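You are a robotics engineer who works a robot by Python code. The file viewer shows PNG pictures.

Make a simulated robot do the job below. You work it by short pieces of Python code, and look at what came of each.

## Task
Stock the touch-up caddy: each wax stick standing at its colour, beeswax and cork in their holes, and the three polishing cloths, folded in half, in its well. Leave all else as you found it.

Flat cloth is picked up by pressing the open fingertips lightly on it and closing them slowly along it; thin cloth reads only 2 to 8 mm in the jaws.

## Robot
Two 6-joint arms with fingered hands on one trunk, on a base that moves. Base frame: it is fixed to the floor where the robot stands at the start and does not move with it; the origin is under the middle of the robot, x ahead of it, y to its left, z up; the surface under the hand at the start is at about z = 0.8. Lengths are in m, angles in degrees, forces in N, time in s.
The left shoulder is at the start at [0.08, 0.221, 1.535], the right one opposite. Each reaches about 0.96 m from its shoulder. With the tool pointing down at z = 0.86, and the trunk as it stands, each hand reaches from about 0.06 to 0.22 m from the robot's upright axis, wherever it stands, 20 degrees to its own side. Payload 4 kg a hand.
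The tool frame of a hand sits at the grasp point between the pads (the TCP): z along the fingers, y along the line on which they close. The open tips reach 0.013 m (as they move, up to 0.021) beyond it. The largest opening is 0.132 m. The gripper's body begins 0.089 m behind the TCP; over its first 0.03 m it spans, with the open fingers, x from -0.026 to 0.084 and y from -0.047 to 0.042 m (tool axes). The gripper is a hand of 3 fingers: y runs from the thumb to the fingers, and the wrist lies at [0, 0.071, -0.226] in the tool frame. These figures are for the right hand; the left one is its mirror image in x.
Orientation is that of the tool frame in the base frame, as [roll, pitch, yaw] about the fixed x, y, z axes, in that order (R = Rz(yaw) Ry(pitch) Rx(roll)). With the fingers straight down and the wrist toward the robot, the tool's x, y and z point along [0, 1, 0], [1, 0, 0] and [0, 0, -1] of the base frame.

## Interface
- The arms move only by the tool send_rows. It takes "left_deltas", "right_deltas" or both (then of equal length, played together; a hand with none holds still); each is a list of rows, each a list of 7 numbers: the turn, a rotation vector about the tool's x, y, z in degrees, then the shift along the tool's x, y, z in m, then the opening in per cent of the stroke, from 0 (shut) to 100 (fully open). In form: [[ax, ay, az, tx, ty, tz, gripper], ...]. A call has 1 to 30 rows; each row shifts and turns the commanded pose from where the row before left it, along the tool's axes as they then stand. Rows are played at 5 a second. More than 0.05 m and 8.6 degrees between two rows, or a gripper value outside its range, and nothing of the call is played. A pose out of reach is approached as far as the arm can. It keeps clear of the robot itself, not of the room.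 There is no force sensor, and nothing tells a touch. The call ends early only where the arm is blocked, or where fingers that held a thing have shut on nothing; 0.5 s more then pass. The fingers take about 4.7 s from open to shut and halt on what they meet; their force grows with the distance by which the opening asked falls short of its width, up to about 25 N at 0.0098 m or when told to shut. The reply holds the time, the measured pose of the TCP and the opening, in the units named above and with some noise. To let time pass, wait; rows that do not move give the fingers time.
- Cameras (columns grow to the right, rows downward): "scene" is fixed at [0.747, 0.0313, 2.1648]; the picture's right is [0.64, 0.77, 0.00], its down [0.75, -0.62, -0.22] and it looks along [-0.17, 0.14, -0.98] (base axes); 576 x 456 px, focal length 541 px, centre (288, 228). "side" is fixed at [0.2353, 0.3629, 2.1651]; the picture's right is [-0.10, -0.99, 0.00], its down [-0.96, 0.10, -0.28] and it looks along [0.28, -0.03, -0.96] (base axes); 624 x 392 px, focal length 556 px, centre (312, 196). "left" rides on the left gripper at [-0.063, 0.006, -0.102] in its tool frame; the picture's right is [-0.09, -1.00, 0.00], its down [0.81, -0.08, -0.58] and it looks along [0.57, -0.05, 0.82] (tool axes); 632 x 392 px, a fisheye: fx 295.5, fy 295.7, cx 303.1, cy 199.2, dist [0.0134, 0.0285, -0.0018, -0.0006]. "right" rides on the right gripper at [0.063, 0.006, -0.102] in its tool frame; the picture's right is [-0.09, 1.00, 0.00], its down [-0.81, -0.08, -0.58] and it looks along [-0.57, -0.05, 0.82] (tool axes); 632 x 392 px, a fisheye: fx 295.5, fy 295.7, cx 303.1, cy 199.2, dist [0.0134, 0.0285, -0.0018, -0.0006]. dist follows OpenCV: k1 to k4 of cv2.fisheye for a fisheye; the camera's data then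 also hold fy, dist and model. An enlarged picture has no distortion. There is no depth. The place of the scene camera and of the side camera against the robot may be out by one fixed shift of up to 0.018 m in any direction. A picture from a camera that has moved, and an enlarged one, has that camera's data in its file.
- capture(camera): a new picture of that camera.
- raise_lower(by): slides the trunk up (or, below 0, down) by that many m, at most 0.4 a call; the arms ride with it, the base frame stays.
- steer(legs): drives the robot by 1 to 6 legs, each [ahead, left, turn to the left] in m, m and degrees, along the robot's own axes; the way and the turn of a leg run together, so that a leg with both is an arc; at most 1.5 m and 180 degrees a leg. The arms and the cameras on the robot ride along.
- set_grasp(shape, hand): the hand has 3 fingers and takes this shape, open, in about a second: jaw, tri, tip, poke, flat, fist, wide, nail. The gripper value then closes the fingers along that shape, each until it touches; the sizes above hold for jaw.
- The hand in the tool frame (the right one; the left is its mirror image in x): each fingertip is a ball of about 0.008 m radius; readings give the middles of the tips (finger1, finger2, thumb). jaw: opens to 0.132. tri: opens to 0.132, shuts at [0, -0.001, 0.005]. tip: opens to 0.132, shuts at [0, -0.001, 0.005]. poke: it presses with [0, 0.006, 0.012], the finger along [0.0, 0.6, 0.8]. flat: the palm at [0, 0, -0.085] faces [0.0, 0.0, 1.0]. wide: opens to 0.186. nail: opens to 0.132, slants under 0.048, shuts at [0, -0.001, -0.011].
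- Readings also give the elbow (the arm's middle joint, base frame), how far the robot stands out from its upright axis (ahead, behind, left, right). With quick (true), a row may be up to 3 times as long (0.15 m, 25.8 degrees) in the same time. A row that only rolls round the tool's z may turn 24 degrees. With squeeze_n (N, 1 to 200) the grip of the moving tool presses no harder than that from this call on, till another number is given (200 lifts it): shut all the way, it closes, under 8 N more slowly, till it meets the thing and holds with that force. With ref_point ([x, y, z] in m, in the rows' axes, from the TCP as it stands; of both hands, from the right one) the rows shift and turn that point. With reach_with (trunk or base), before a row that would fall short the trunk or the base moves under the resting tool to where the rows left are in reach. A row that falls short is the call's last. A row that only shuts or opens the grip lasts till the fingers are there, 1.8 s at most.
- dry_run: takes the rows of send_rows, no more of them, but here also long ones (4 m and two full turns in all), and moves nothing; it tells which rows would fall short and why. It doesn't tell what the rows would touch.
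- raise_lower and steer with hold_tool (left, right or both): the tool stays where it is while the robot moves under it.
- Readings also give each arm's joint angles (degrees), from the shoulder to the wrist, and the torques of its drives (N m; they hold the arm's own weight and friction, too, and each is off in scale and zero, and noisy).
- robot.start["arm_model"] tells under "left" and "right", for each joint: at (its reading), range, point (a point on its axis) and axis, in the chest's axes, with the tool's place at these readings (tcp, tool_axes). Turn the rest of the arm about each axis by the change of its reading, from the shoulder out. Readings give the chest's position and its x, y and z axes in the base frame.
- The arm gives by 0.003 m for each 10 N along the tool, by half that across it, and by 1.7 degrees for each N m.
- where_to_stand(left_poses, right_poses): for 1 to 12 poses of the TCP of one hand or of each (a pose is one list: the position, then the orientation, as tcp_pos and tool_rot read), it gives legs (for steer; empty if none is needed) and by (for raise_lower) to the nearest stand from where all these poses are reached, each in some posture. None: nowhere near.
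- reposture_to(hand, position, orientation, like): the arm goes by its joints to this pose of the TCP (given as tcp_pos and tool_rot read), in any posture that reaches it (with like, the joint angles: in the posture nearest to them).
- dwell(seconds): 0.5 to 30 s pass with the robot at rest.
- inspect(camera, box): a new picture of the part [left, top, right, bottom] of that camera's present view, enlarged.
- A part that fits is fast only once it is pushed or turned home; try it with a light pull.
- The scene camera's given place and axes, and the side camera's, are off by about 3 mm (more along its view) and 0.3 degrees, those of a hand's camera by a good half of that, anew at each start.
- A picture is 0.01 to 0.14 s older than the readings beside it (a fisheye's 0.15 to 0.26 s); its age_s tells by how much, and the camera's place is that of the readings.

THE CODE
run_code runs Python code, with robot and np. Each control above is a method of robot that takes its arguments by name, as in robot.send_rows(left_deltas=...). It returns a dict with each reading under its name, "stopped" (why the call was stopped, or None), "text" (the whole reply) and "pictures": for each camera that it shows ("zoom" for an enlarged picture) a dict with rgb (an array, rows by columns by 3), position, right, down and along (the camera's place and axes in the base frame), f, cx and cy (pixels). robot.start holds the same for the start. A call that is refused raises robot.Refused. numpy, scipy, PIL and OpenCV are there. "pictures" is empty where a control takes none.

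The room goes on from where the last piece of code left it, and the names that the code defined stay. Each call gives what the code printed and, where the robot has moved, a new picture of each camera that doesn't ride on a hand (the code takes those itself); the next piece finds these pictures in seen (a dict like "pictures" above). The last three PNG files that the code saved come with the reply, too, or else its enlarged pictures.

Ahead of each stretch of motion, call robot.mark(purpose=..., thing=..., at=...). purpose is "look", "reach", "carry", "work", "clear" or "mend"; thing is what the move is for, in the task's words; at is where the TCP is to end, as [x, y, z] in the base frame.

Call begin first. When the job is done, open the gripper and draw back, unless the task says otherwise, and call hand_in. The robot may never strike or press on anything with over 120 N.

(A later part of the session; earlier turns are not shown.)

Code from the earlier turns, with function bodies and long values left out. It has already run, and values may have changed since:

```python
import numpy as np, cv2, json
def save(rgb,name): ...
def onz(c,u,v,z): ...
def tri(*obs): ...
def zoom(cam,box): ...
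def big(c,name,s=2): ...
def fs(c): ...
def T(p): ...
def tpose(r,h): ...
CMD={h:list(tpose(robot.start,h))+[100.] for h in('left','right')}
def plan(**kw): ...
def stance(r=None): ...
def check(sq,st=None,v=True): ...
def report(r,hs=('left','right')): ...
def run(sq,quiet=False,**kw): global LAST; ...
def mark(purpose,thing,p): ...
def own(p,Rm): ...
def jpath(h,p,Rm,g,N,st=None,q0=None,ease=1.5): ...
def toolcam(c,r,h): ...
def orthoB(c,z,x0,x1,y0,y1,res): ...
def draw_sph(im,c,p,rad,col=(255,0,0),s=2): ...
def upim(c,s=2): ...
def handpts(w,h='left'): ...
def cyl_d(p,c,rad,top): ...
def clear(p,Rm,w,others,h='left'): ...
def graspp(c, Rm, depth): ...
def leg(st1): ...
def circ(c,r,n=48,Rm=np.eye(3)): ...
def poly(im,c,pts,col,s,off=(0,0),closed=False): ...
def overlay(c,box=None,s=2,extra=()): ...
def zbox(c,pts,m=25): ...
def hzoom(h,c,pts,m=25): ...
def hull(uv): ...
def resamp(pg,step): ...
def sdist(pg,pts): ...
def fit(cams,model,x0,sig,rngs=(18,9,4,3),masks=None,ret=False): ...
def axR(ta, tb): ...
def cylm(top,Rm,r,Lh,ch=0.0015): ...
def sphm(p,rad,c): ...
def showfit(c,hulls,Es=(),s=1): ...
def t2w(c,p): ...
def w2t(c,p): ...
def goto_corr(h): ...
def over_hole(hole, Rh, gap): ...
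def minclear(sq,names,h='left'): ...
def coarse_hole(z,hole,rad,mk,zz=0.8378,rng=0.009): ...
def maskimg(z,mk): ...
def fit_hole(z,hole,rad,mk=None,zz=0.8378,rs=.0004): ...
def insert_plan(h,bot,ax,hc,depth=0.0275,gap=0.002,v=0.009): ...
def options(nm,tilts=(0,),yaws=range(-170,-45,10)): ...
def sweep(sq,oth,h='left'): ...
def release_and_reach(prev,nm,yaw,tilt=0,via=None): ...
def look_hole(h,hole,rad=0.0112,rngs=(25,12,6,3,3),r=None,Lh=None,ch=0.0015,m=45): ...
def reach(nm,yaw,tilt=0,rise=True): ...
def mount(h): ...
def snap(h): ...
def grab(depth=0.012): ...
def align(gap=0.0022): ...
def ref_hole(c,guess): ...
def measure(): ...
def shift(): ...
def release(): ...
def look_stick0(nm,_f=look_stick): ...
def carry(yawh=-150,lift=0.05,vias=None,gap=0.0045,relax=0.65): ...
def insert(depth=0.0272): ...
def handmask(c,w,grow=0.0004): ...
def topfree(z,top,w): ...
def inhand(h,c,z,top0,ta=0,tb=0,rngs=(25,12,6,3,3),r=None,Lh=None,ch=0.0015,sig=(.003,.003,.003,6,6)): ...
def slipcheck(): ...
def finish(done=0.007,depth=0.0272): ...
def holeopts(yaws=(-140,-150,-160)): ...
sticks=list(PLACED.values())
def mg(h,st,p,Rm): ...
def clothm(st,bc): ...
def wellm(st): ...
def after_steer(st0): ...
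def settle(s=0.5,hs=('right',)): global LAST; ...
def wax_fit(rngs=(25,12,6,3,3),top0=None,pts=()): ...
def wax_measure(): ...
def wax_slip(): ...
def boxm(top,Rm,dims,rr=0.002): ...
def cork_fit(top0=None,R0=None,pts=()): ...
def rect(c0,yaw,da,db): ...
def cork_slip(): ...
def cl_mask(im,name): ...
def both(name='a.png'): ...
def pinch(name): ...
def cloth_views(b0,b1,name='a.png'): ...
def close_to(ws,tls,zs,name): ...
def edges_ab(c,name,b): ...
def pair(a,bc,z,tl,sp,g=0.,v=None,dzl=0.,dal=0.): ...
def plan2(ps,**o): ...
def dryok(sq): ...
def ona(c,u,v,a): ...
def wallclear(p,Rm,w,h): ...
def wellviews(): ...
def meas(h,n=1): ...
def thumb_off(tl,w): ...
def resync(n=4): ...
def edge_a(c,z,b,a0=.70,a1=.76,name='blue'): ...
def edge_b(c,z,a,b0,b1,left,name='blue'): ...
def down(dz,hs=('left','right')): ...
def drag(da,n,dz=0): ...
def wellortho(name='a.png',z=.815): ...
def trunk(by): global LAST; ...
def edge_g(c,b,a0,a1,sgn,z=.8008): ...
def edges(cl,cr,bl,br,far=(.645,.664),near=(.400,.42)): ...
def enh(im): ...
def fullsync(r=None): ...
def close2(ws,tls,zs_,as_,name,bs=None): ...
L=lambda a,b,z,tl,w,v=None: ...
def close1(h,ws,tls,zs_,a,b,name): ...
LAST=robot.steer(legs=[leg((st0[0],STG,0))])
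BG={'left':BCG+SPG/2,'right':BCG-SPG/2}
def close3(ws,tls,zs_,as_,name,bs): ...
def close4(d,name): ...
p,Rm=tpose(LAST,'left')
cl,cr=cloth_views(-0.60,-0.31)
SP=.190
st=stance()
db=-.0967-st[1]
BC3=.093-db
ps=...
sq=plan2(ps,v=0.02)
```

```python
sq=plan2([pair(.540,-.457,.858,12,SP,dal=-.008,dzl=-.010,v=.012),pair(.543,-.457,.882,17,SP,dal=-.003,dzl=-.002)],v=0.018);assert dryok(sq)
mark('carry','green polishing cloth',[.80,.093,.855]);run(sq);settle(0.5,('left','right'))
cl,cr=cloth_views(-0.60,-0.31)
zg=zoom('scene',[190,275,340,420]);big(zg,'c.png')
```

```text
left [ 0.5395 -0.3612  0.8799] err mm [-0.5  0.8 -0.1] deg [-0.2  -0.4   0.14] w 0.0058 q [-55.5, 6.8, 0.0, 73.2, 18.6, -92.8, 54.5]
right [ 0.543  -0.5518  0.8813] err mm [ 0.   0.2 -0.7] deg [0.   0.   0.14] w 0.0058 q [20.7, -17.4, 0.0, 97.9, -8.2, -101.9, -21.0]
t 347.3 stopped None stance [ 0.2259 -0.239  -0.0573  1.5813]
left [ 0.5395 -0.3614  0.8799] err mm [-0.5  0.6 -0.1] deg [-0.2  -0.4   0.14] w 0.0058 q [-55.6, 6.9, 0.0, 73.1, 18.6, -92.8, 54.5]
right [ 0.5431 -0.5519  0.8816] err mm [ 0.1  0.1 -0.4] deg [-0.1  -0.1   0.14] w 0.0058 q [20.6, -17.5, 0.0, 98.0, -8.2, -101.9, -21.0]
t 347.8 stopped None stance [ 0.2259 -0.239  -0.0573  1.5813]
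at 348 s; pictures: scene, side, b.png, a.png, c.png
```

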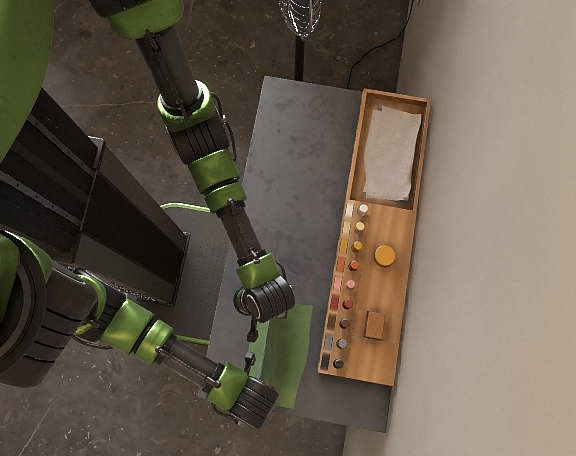

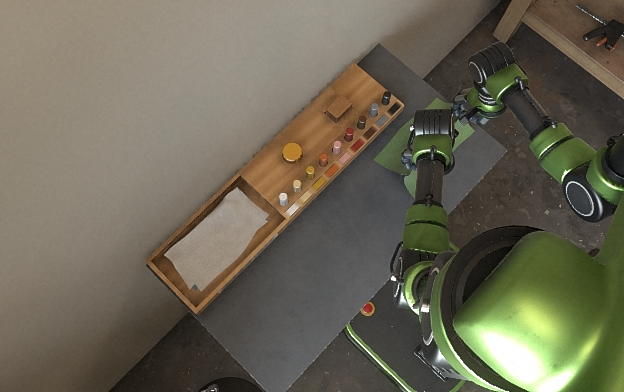

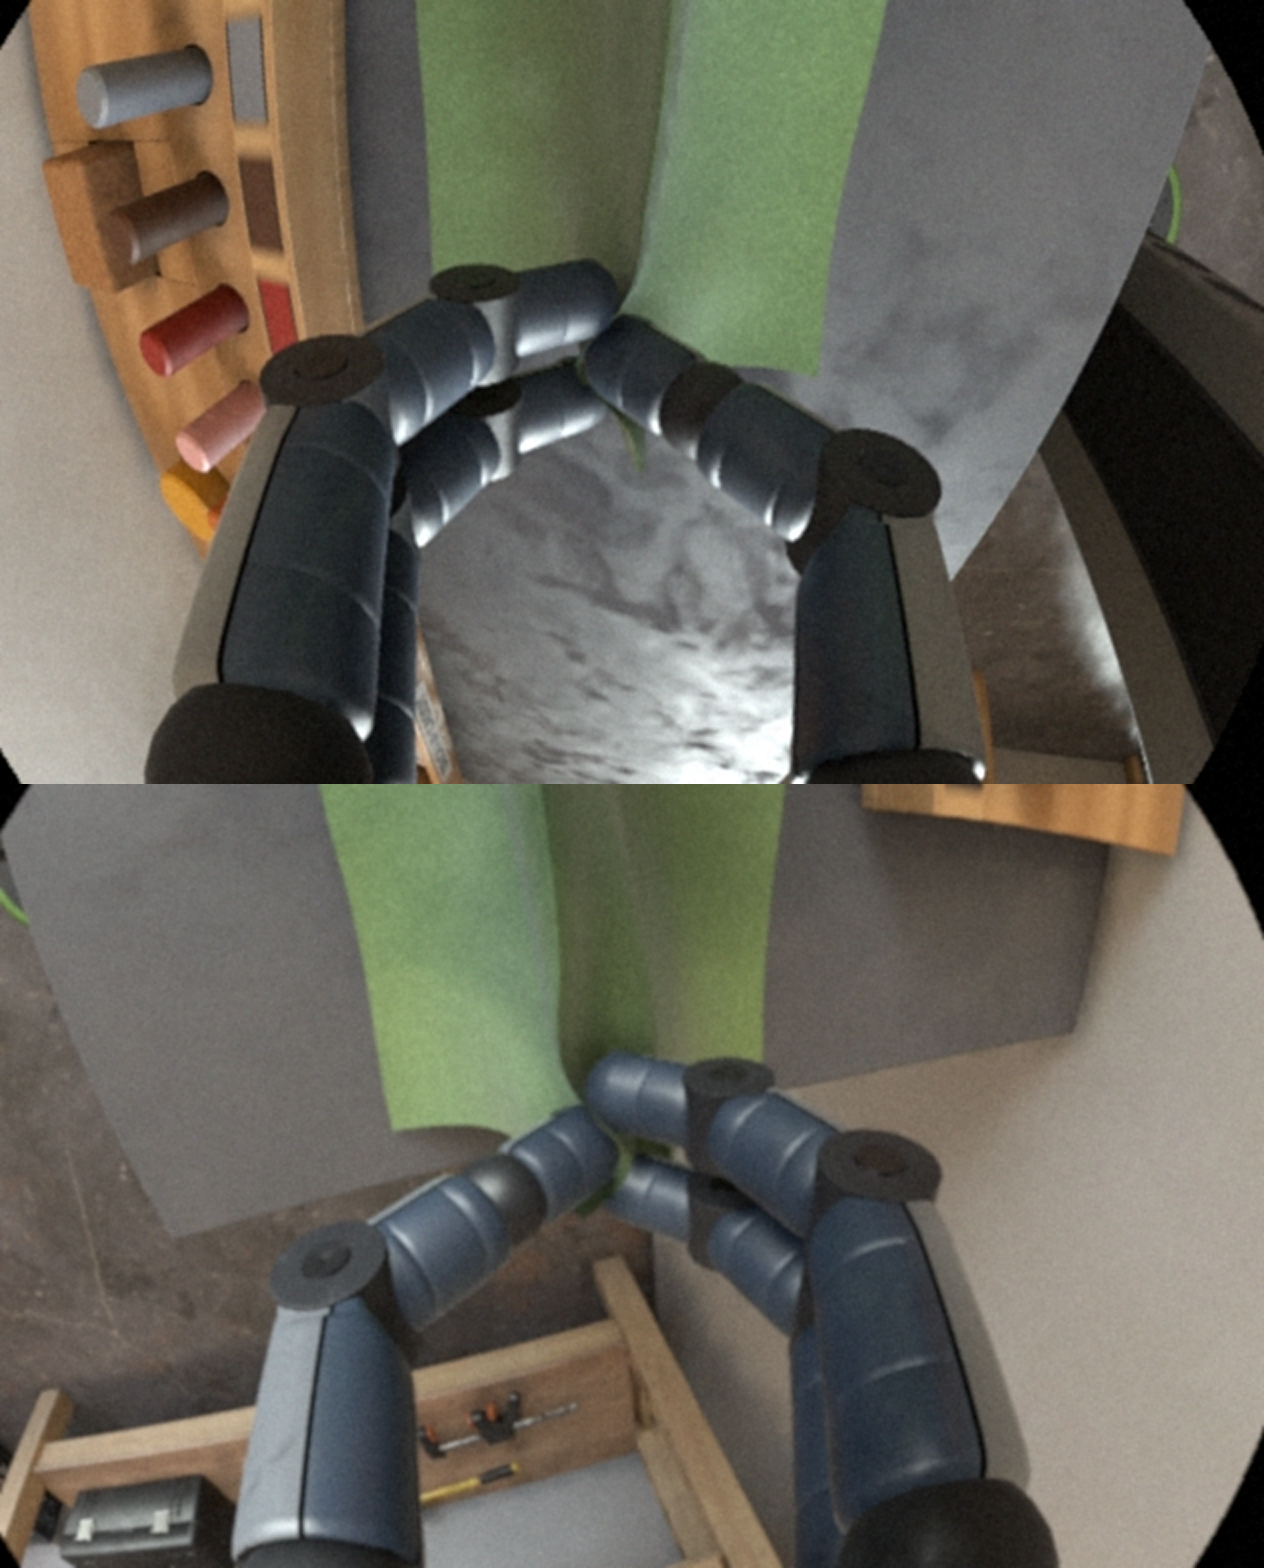

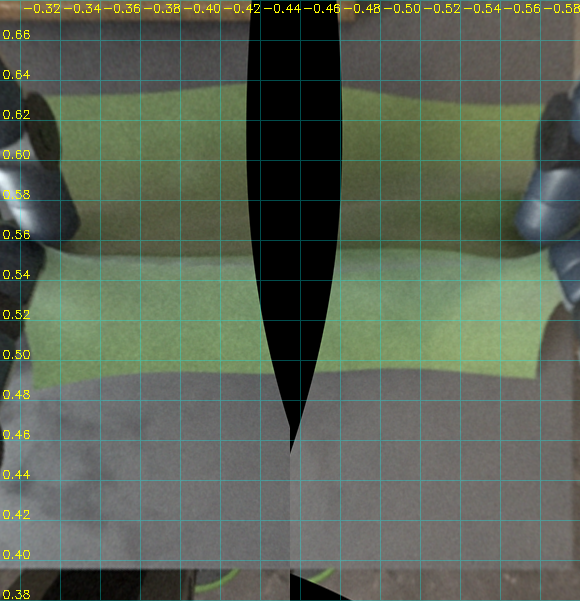

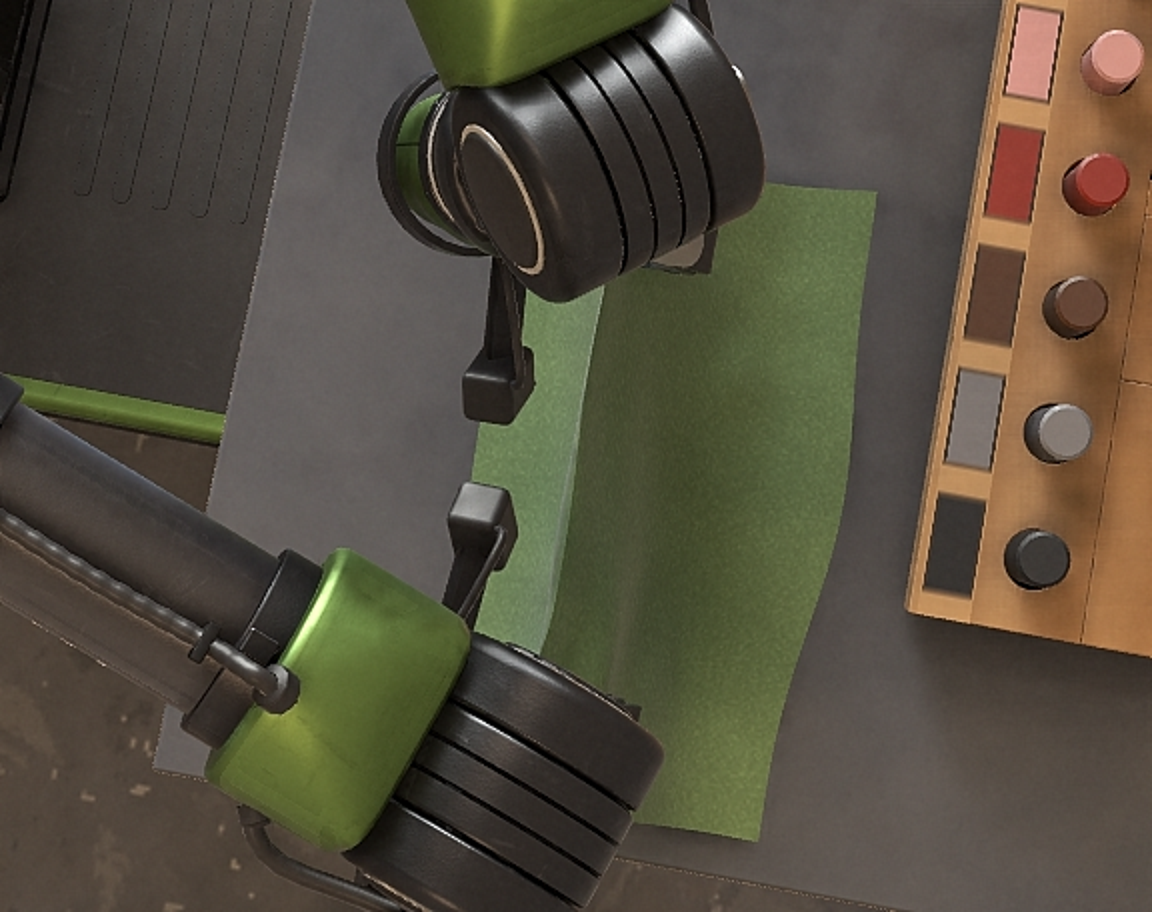

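```python
p,Rm=tpose(LAST,'left');CMD['left'][0]=np.array(p);CMD['left'][1]=Rm
ps=[pair(.552,-.456,.92,23,SP),pair(.574,-.445,.958,29,SP),pair(.595,-.36,.962,31,SP,v=.03),pair(.605,-.20,.960,32,SP,v=.04),pair(.615,BC3,.953,33,SP,v=.035)]
sq=plan2(ps,v=0.02);check(sq);assert dryok(sq)
mark('carry','green polishing cloth',[.77,.093,.855]);run(sq)
st0=stance();LAST=robot.steer(legs=[leg((.2254,-.0967,0))]);print(LAST['stopped']);after_steer(st0)
LAST=robot.raise_lower(by=-0.03,hold_tool='both');print(LAST['stopped'])
settle(0.5,('left','right'));fullsync()
both('a.png');zs=zoom('scene',[290,65,420,215]);zd=zoom('side',[165,185,335,345]);big(zs,'b.png');big(zd,'c.png')
```

```text
left 18 margins [22, 20, 19, 17, 16, 16, 15, 15, 15, 15, 15, 15, 16, 16, 17, 17, 17, 18] end [ 15. -19. 110.  -2. -97. -15.]
right 18 margins [13, 13, 13, 13, 13, 14, 14, 14, 14, 15, 15, 15, 15, 16, 17, 18, 19, 19] end [-52.   3.  88.   6. -96.  52.]
left [0.616  0.0451 0.9531] err mm [ 1.  -0.6  0.1] deg [-0.    0.3   0.04] w 0.0058 q [14.4, -19.2, 0.0, 110.0, -1.9, -97.8, -14.5]
right [ 0.6151 -0.144   0.9534] err mm [0.1 0.2 0.4] deg [ 0.1  -0.2  -0.16] w 0.0058 q [-52.3, 2.8, 0.0, 89.0, 5.4, -95.7, 52.8]
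t 352.7 stopped None stance [ 0.2259 -0.239  -0.0573  1.5813]
None
left [0.6156 0.1869 0.9529] err mm [ 2.5 -0.8 -0.1] deg [0.1  0.3  0.24] w 0.0058 q [14.4, -19.2, 0.0, 109.9, -1.9, -97.7, -14.5]
right [ 0.6142 -0.0025  0.9538] err mm [ 1.4 -0.2  0.8] deg [ 0.2  -0.2   0.04] w 0.0058 q [-52.3, 2.7, 0.0, 89.1, 5.4, -95.8, 52.8]
t 355.0 stopped None stance [ 0.2235 -0.0963 -0.1573  1.5813]
None
left [0.6157 0.188  0.9527] err mm [ 2.6  0.3 -0.3] deg [0.   0.2  0.14] w 0.0058 q [14.5, -19.4, 0.0, 115.0, -1.9, -102.5, -14.7]
right [ 0.6142 -0.0016  0.9542] err mm [1.5 0.7 1.2] deg [ 0.1  -0.2   0.04] w 0.0058 q [-52.3, 2.6, 0.0, 94.2, 5.5, -100.7, 53.3]
t 356.7 stopped None stance [ 0.2235 -0.0963 -0.1573  1.552 ]
at 358 s; pictures: scene, side, a.png, b.png, c.png
```

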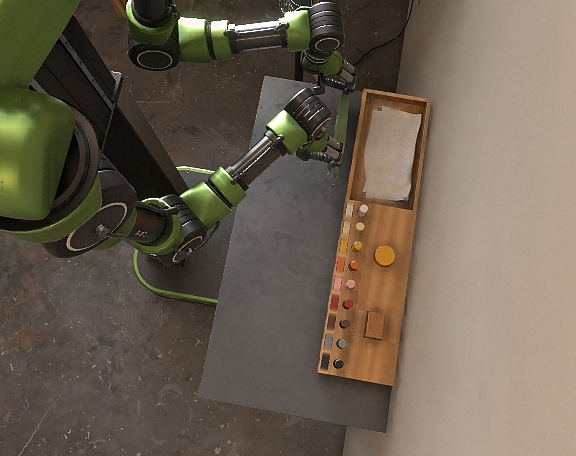

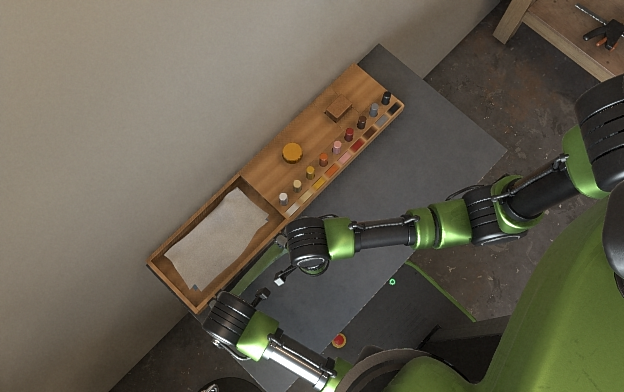

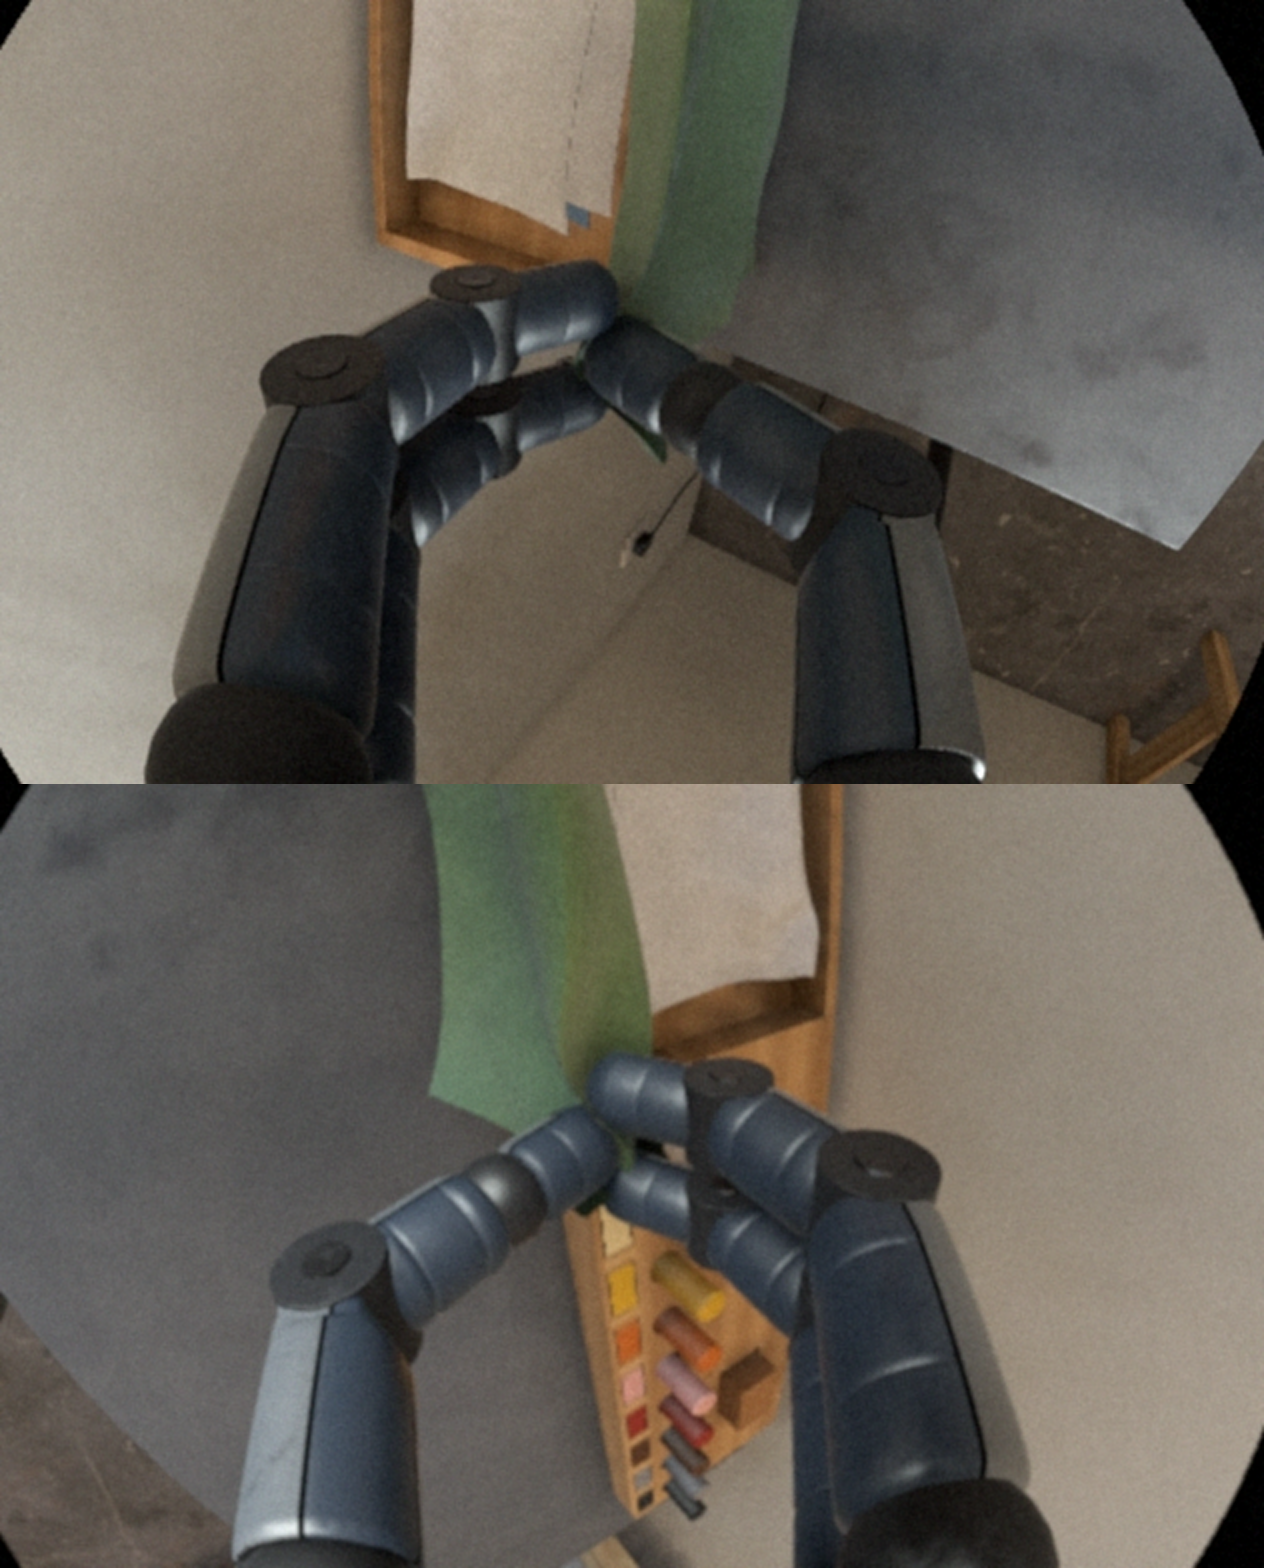

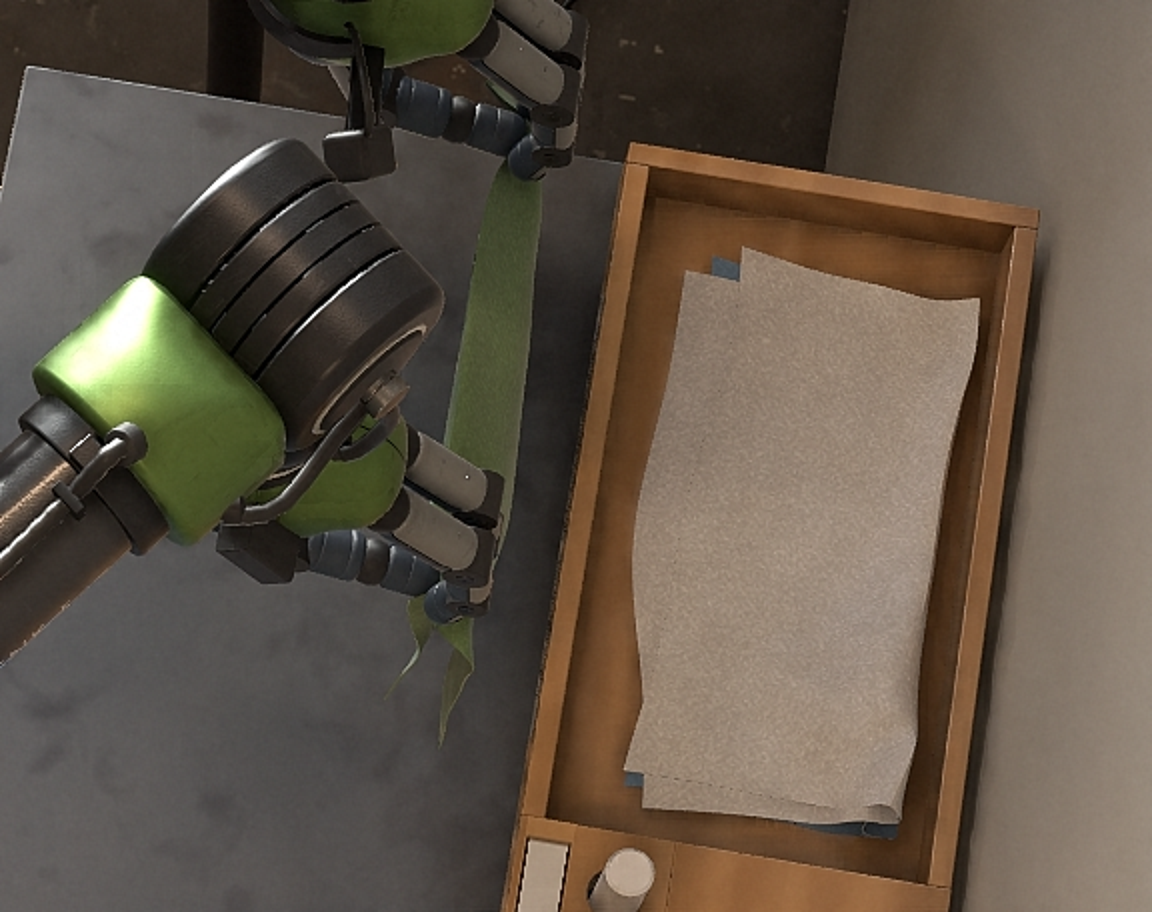

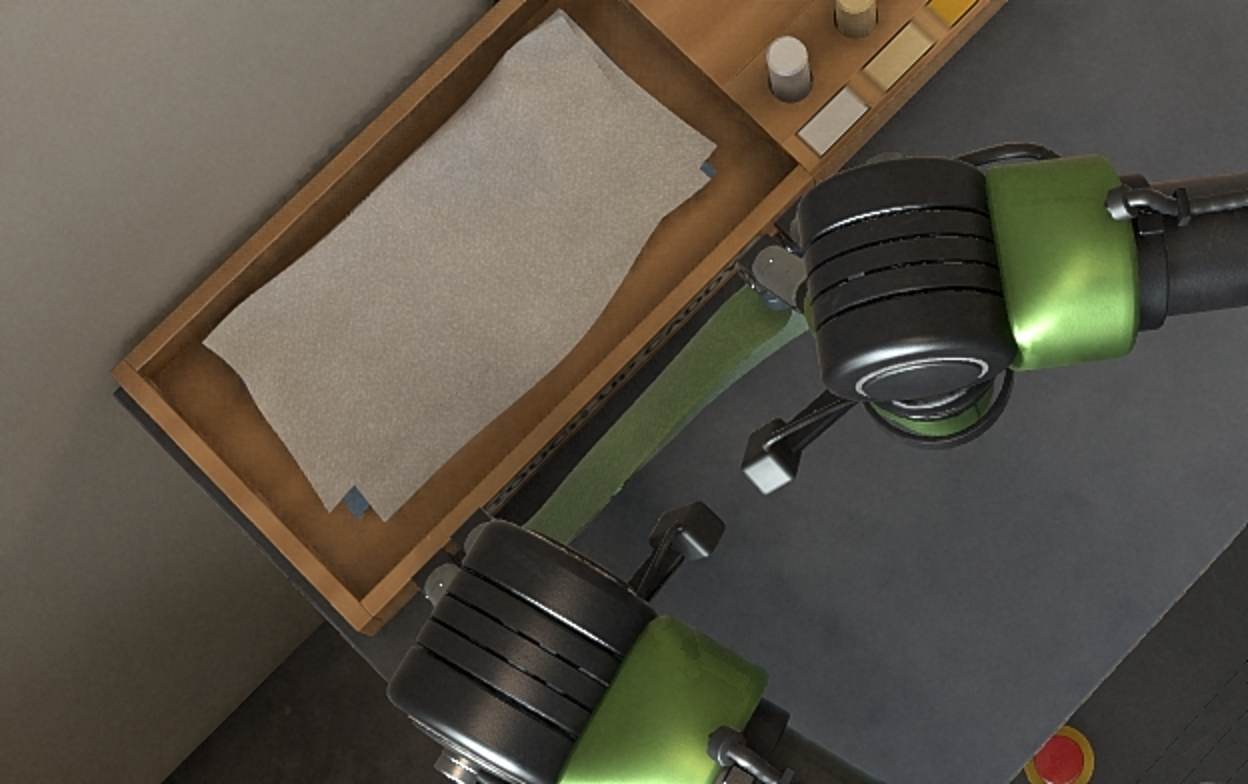

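```python
cr=snap('right');cl=snap('left');cs=fs(zs)
pn,e=tri((cr,215.5,155.5),(cs,387/2,698/2));print('near corner',T(pn),e)
for z in(.81,.82,.83,.84,.85): print(z,'far',T(onz(cs,440/2,748/2,z)),'near',T(onz(cs,387/2,698/2,z)))
z2=zoom('scene',[320,150,355,190]);big(z2,'a.png')
zl=zoom('left',[290,0,450,250]);zr=zoom('right',[180,0,340,250]);save(np.hstack([zl['rgb'],zr['rgb']]).astype(np.uint8),'b.png')
```

```text
near corner [ 0.6046 -0.0223  0.8554] [np.float64(0.0003447038993428299), np.float64(0.000344703899342747)]
0.81 far [ 0.6313 -0.0254  0.81  ] near [ 0.6054 -0.0073  0.81  ]
0.82 far [ 0.631  -0.0285  0.82  ] near [ 0.6053 -0.0106  0.82  ]
0.83 far [ 0.6307 -0.0317  0.83  ] near [ 0.6052 -0.0139  0.83  ]
0.84 far [ 0.6304 -0.0348  0.84  ] near [ 0.6051 -0.0171  0.84  ]
0.85 far [ 0.6302 -0.038   0.85  ] near [ 0.605  -0.0204  0.85  ]
at 361 s; pictures: a.png, b.png
```

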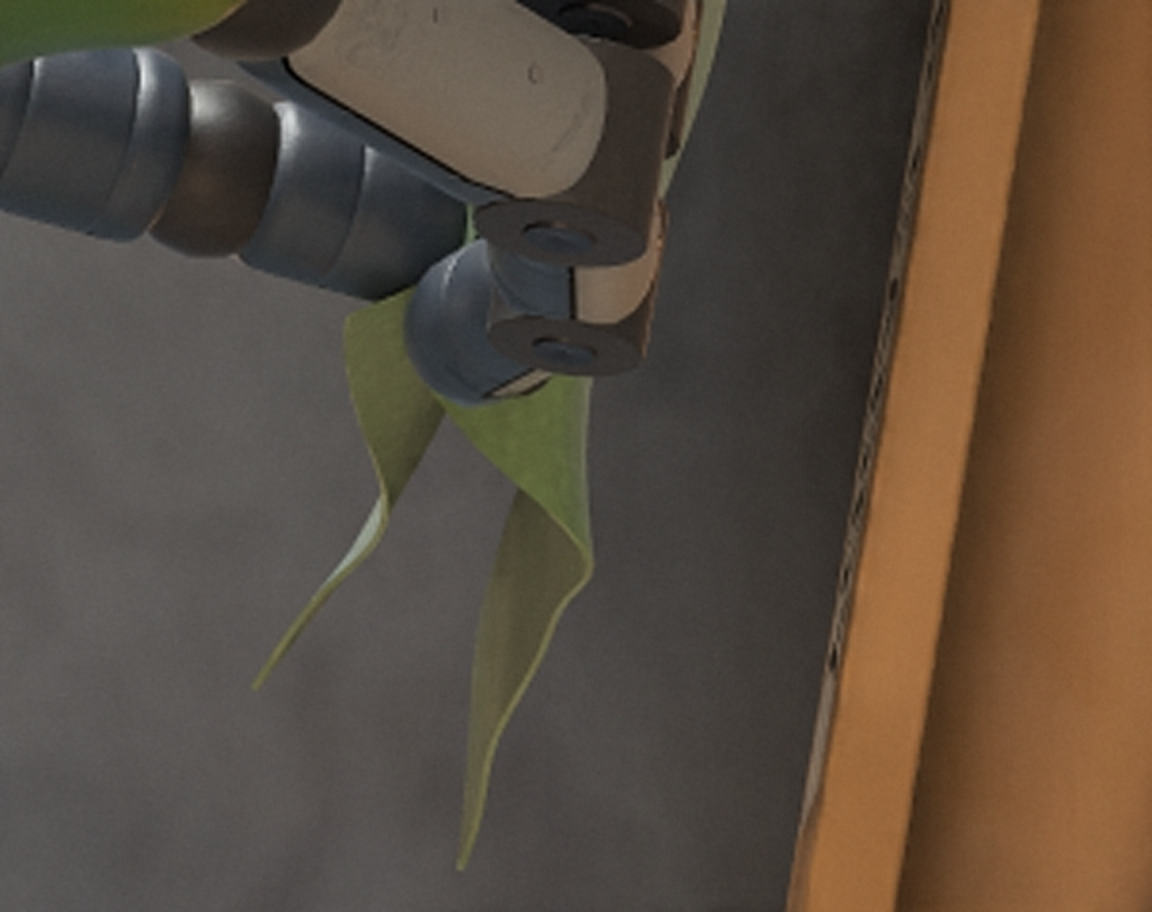

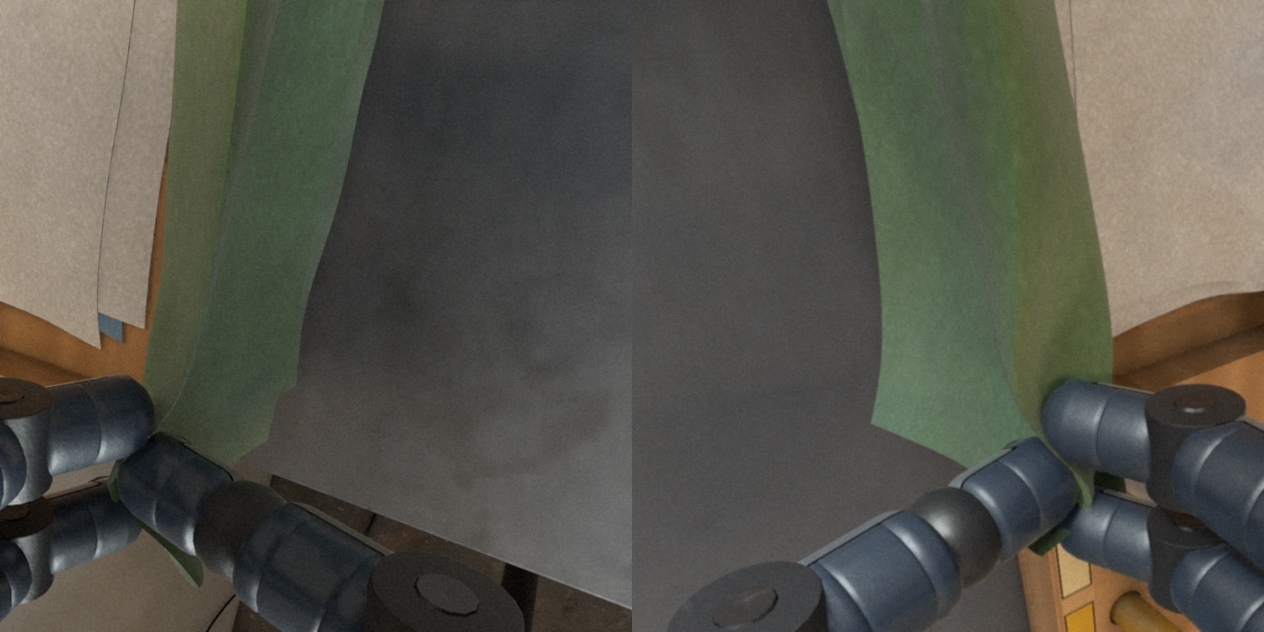

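```python
SP=.190;BC4=.093
ps=[pair(.65,BC4,.948,35,SP),pair(.695,BC4,.934,35,SP),pair(.73,BC4,.925,35,SP),pair(.752,BC4,.922,35,SP)]
sq=plan2(ps,v=0.013);check(sq);assert dryok(sq)
mark('carry','green polishing cloth',[.752,BC4,.922]);run(sq);settle(0.5,('left','right'));zs,zd=wellviews()
```

```text
left 13 margins [13, 14, 15, 15, 15, 16, 16, 17, 17, 18, 18, 19, 19] end [ 10.   1.  91.  -1. -96. -10.]
right 13 margins [15, 16, 17, 17, 18, 19, 20, 21, 22, 23, 24, 25, 25] end [-40.  19.  67.   3. -90.  40.]
left [0.7518 0.1881 0.9217] err mm [-0.2  0.1 -0.3] deg [ 0.   -0.1   0.14] w 0.0058 q [9.7, -0.3, 0.0, 91.8, -0.8, -96.3, -9.7]
right [ 0.7518 -0.0017  0.9217] err mm [-0.2  0.3 -0.3] deg [-0.1   0.   -0.16] w 0.0058 q [-40.3, 17.8, 0.0, 68.8, 3.1, -90.3, 40.3]
t 366.7 stopped None stance [ 0.2235 -0.0963 -0.1573  1.552 ]
left [0.7521 0.188  0.9215] err mm [ 0.1 -0.  -0.5] deg [ 0.   -0.1   0.14] w 0.0058 q [9.7, -0.3, 0.0, 91.8, -0.8, -96.3, -9.7]
right [ 0.752  -0.0017  0.9216] err mm [ 0.   0.3 -0.4] deg [-0.1   0.   -0.16] w 0.0058 q [-40.3, 17.8, 0.0, 68.8, 3.1, -90.3, 40.3]
t 367.2 stopped None stance [ 0.2235 -0.0963 -0.1573  1.552 ]
at 369 s; pictures: scene, side, a.png, b.png, c.png
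```

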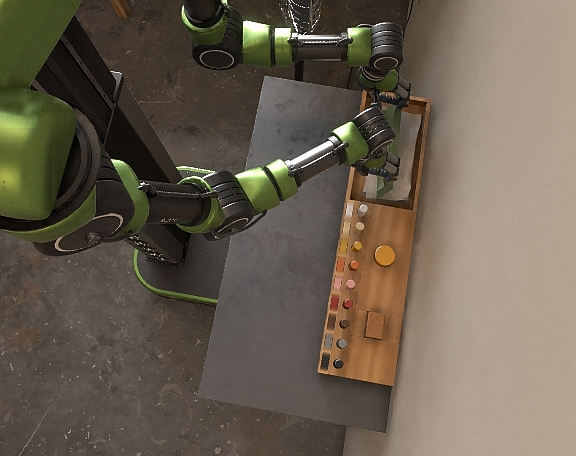

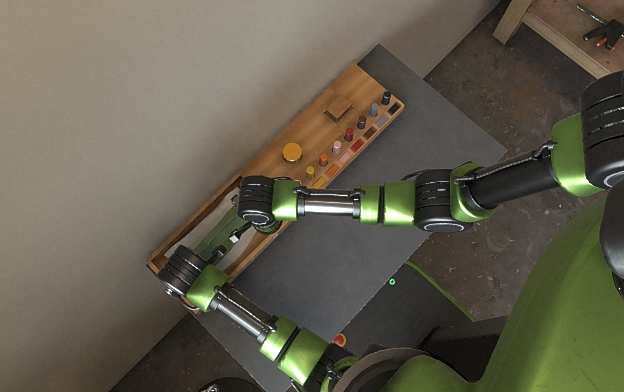

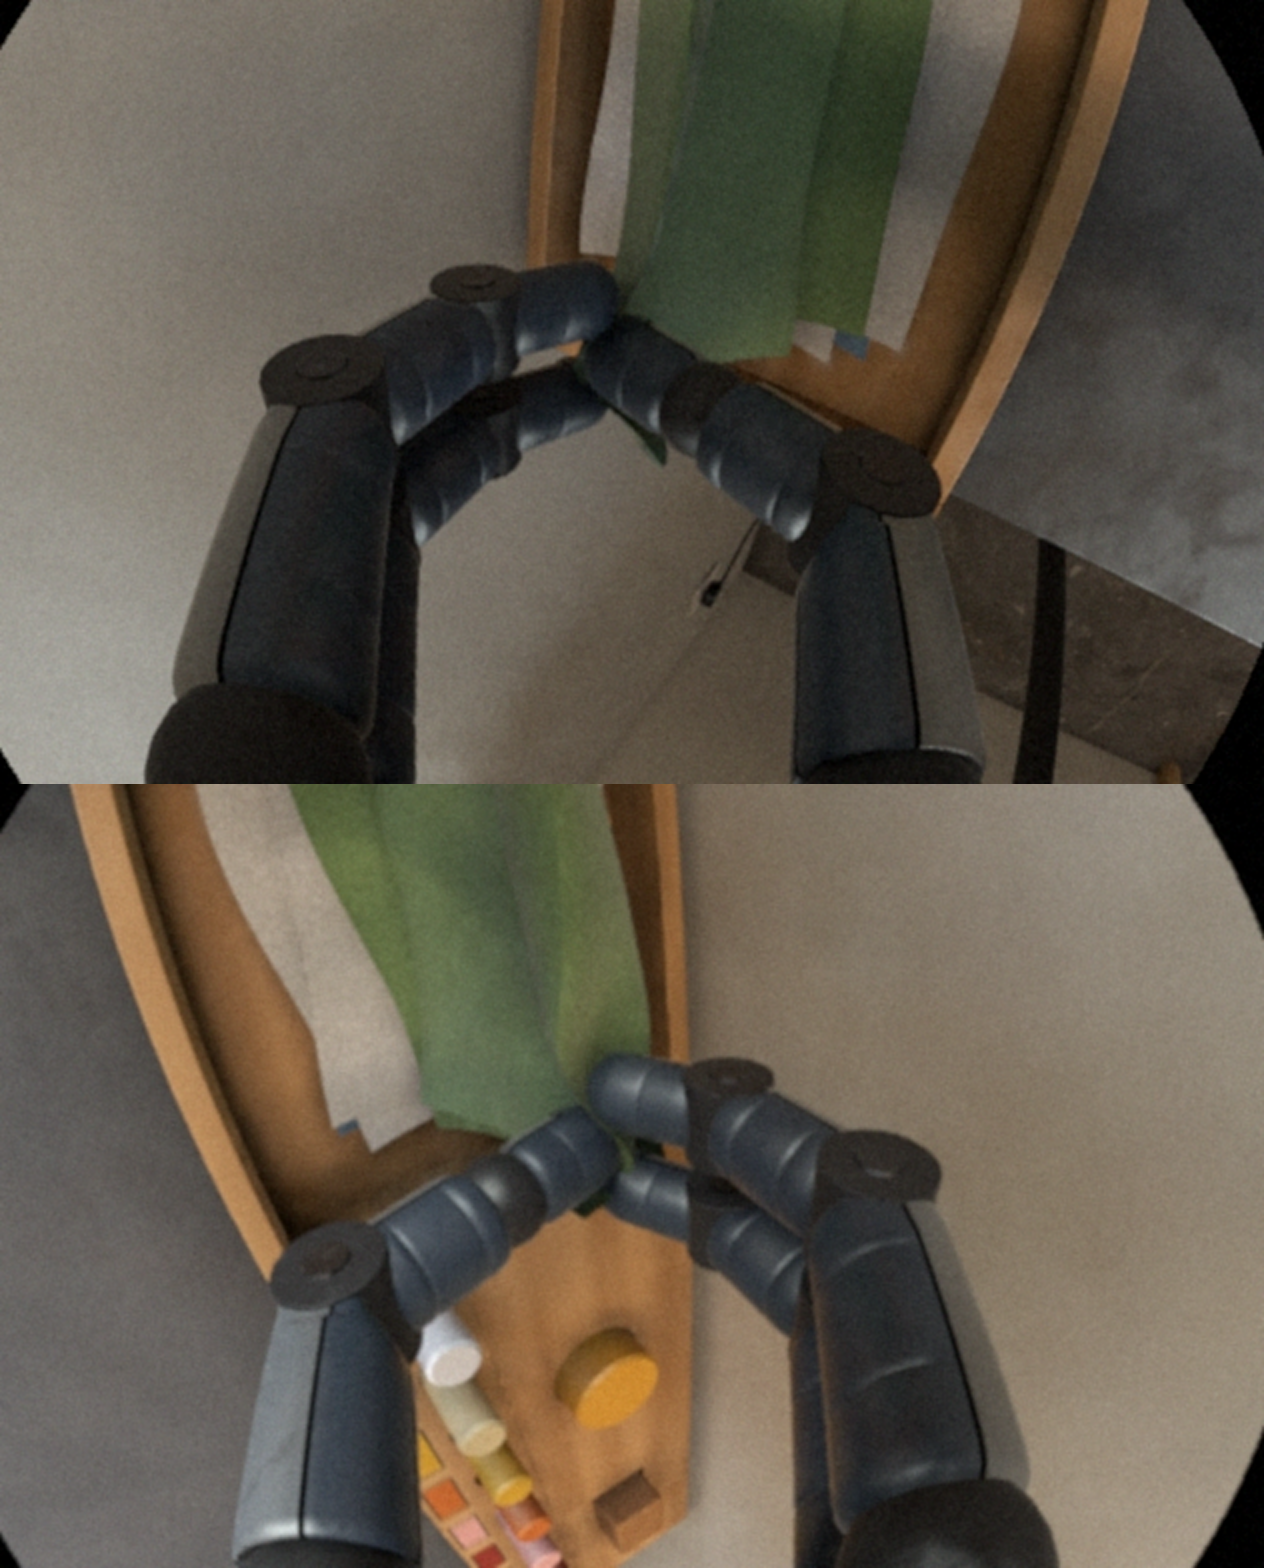

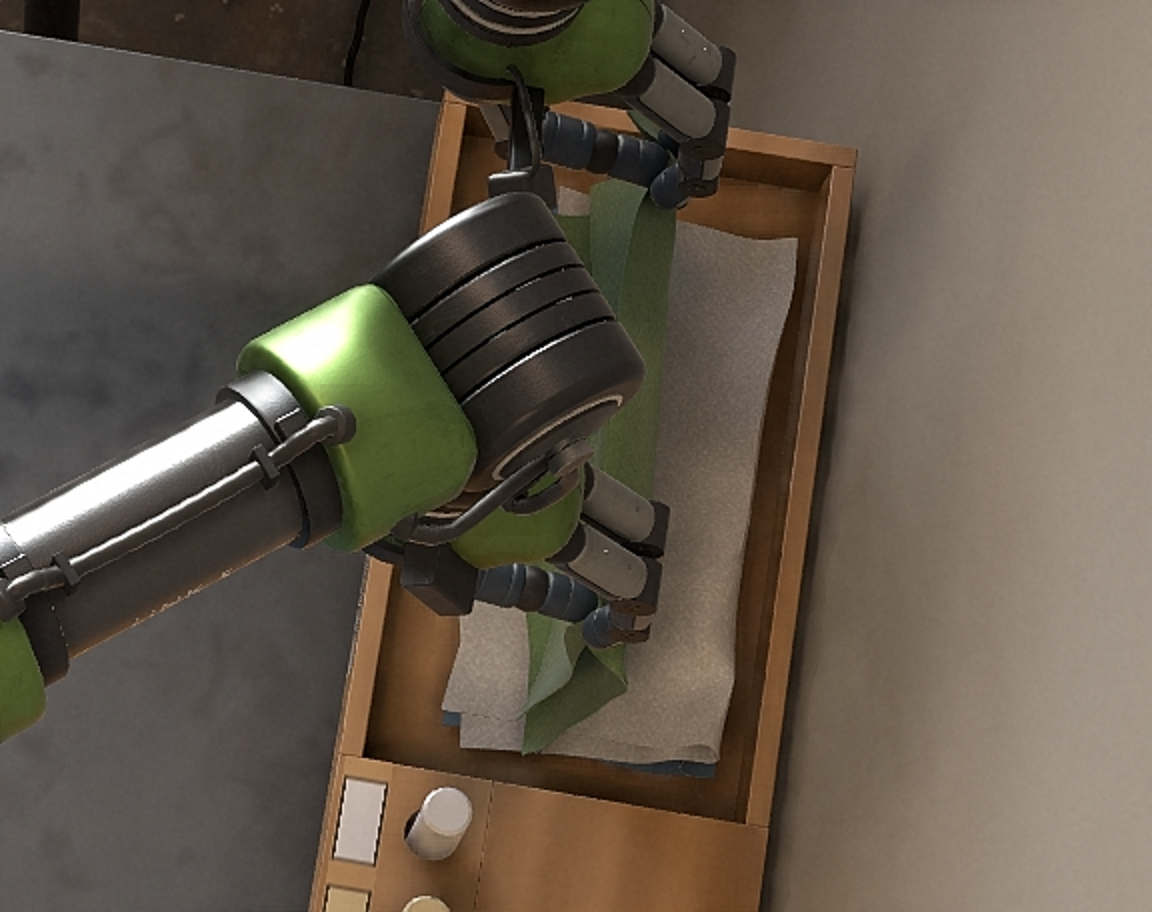

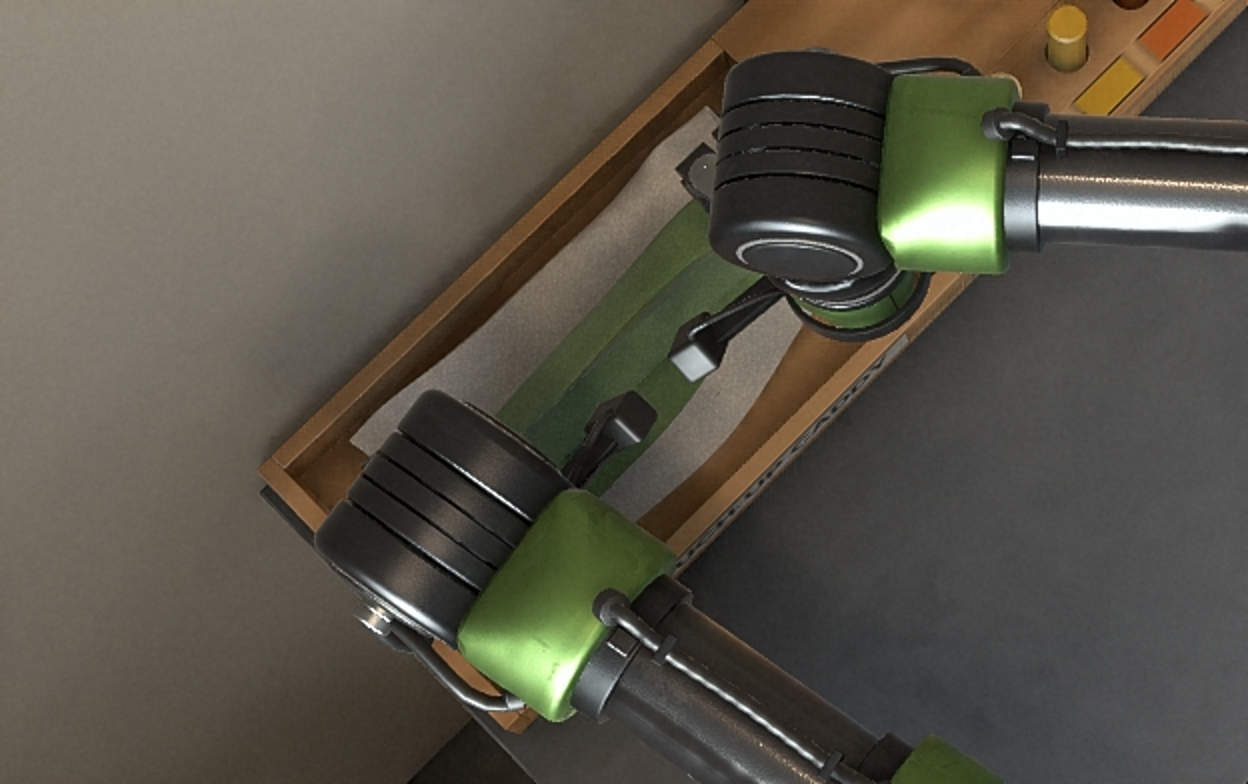

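```python
zs,zd,cl,cr=wellortho(z=.819)
zl=zoom('left',[290,0,510,220]);zr=zoom('right',[100,0,320,220]);save(np.hstack([zl['rgb'],zr['rgb']]).astype(np.uint8),'b.png')
z2=zoom('scene',[362,165,402,205]);big(z2,'c.png')
```

```text
at 373 s; pictures: a.png, b.png, c.png
```

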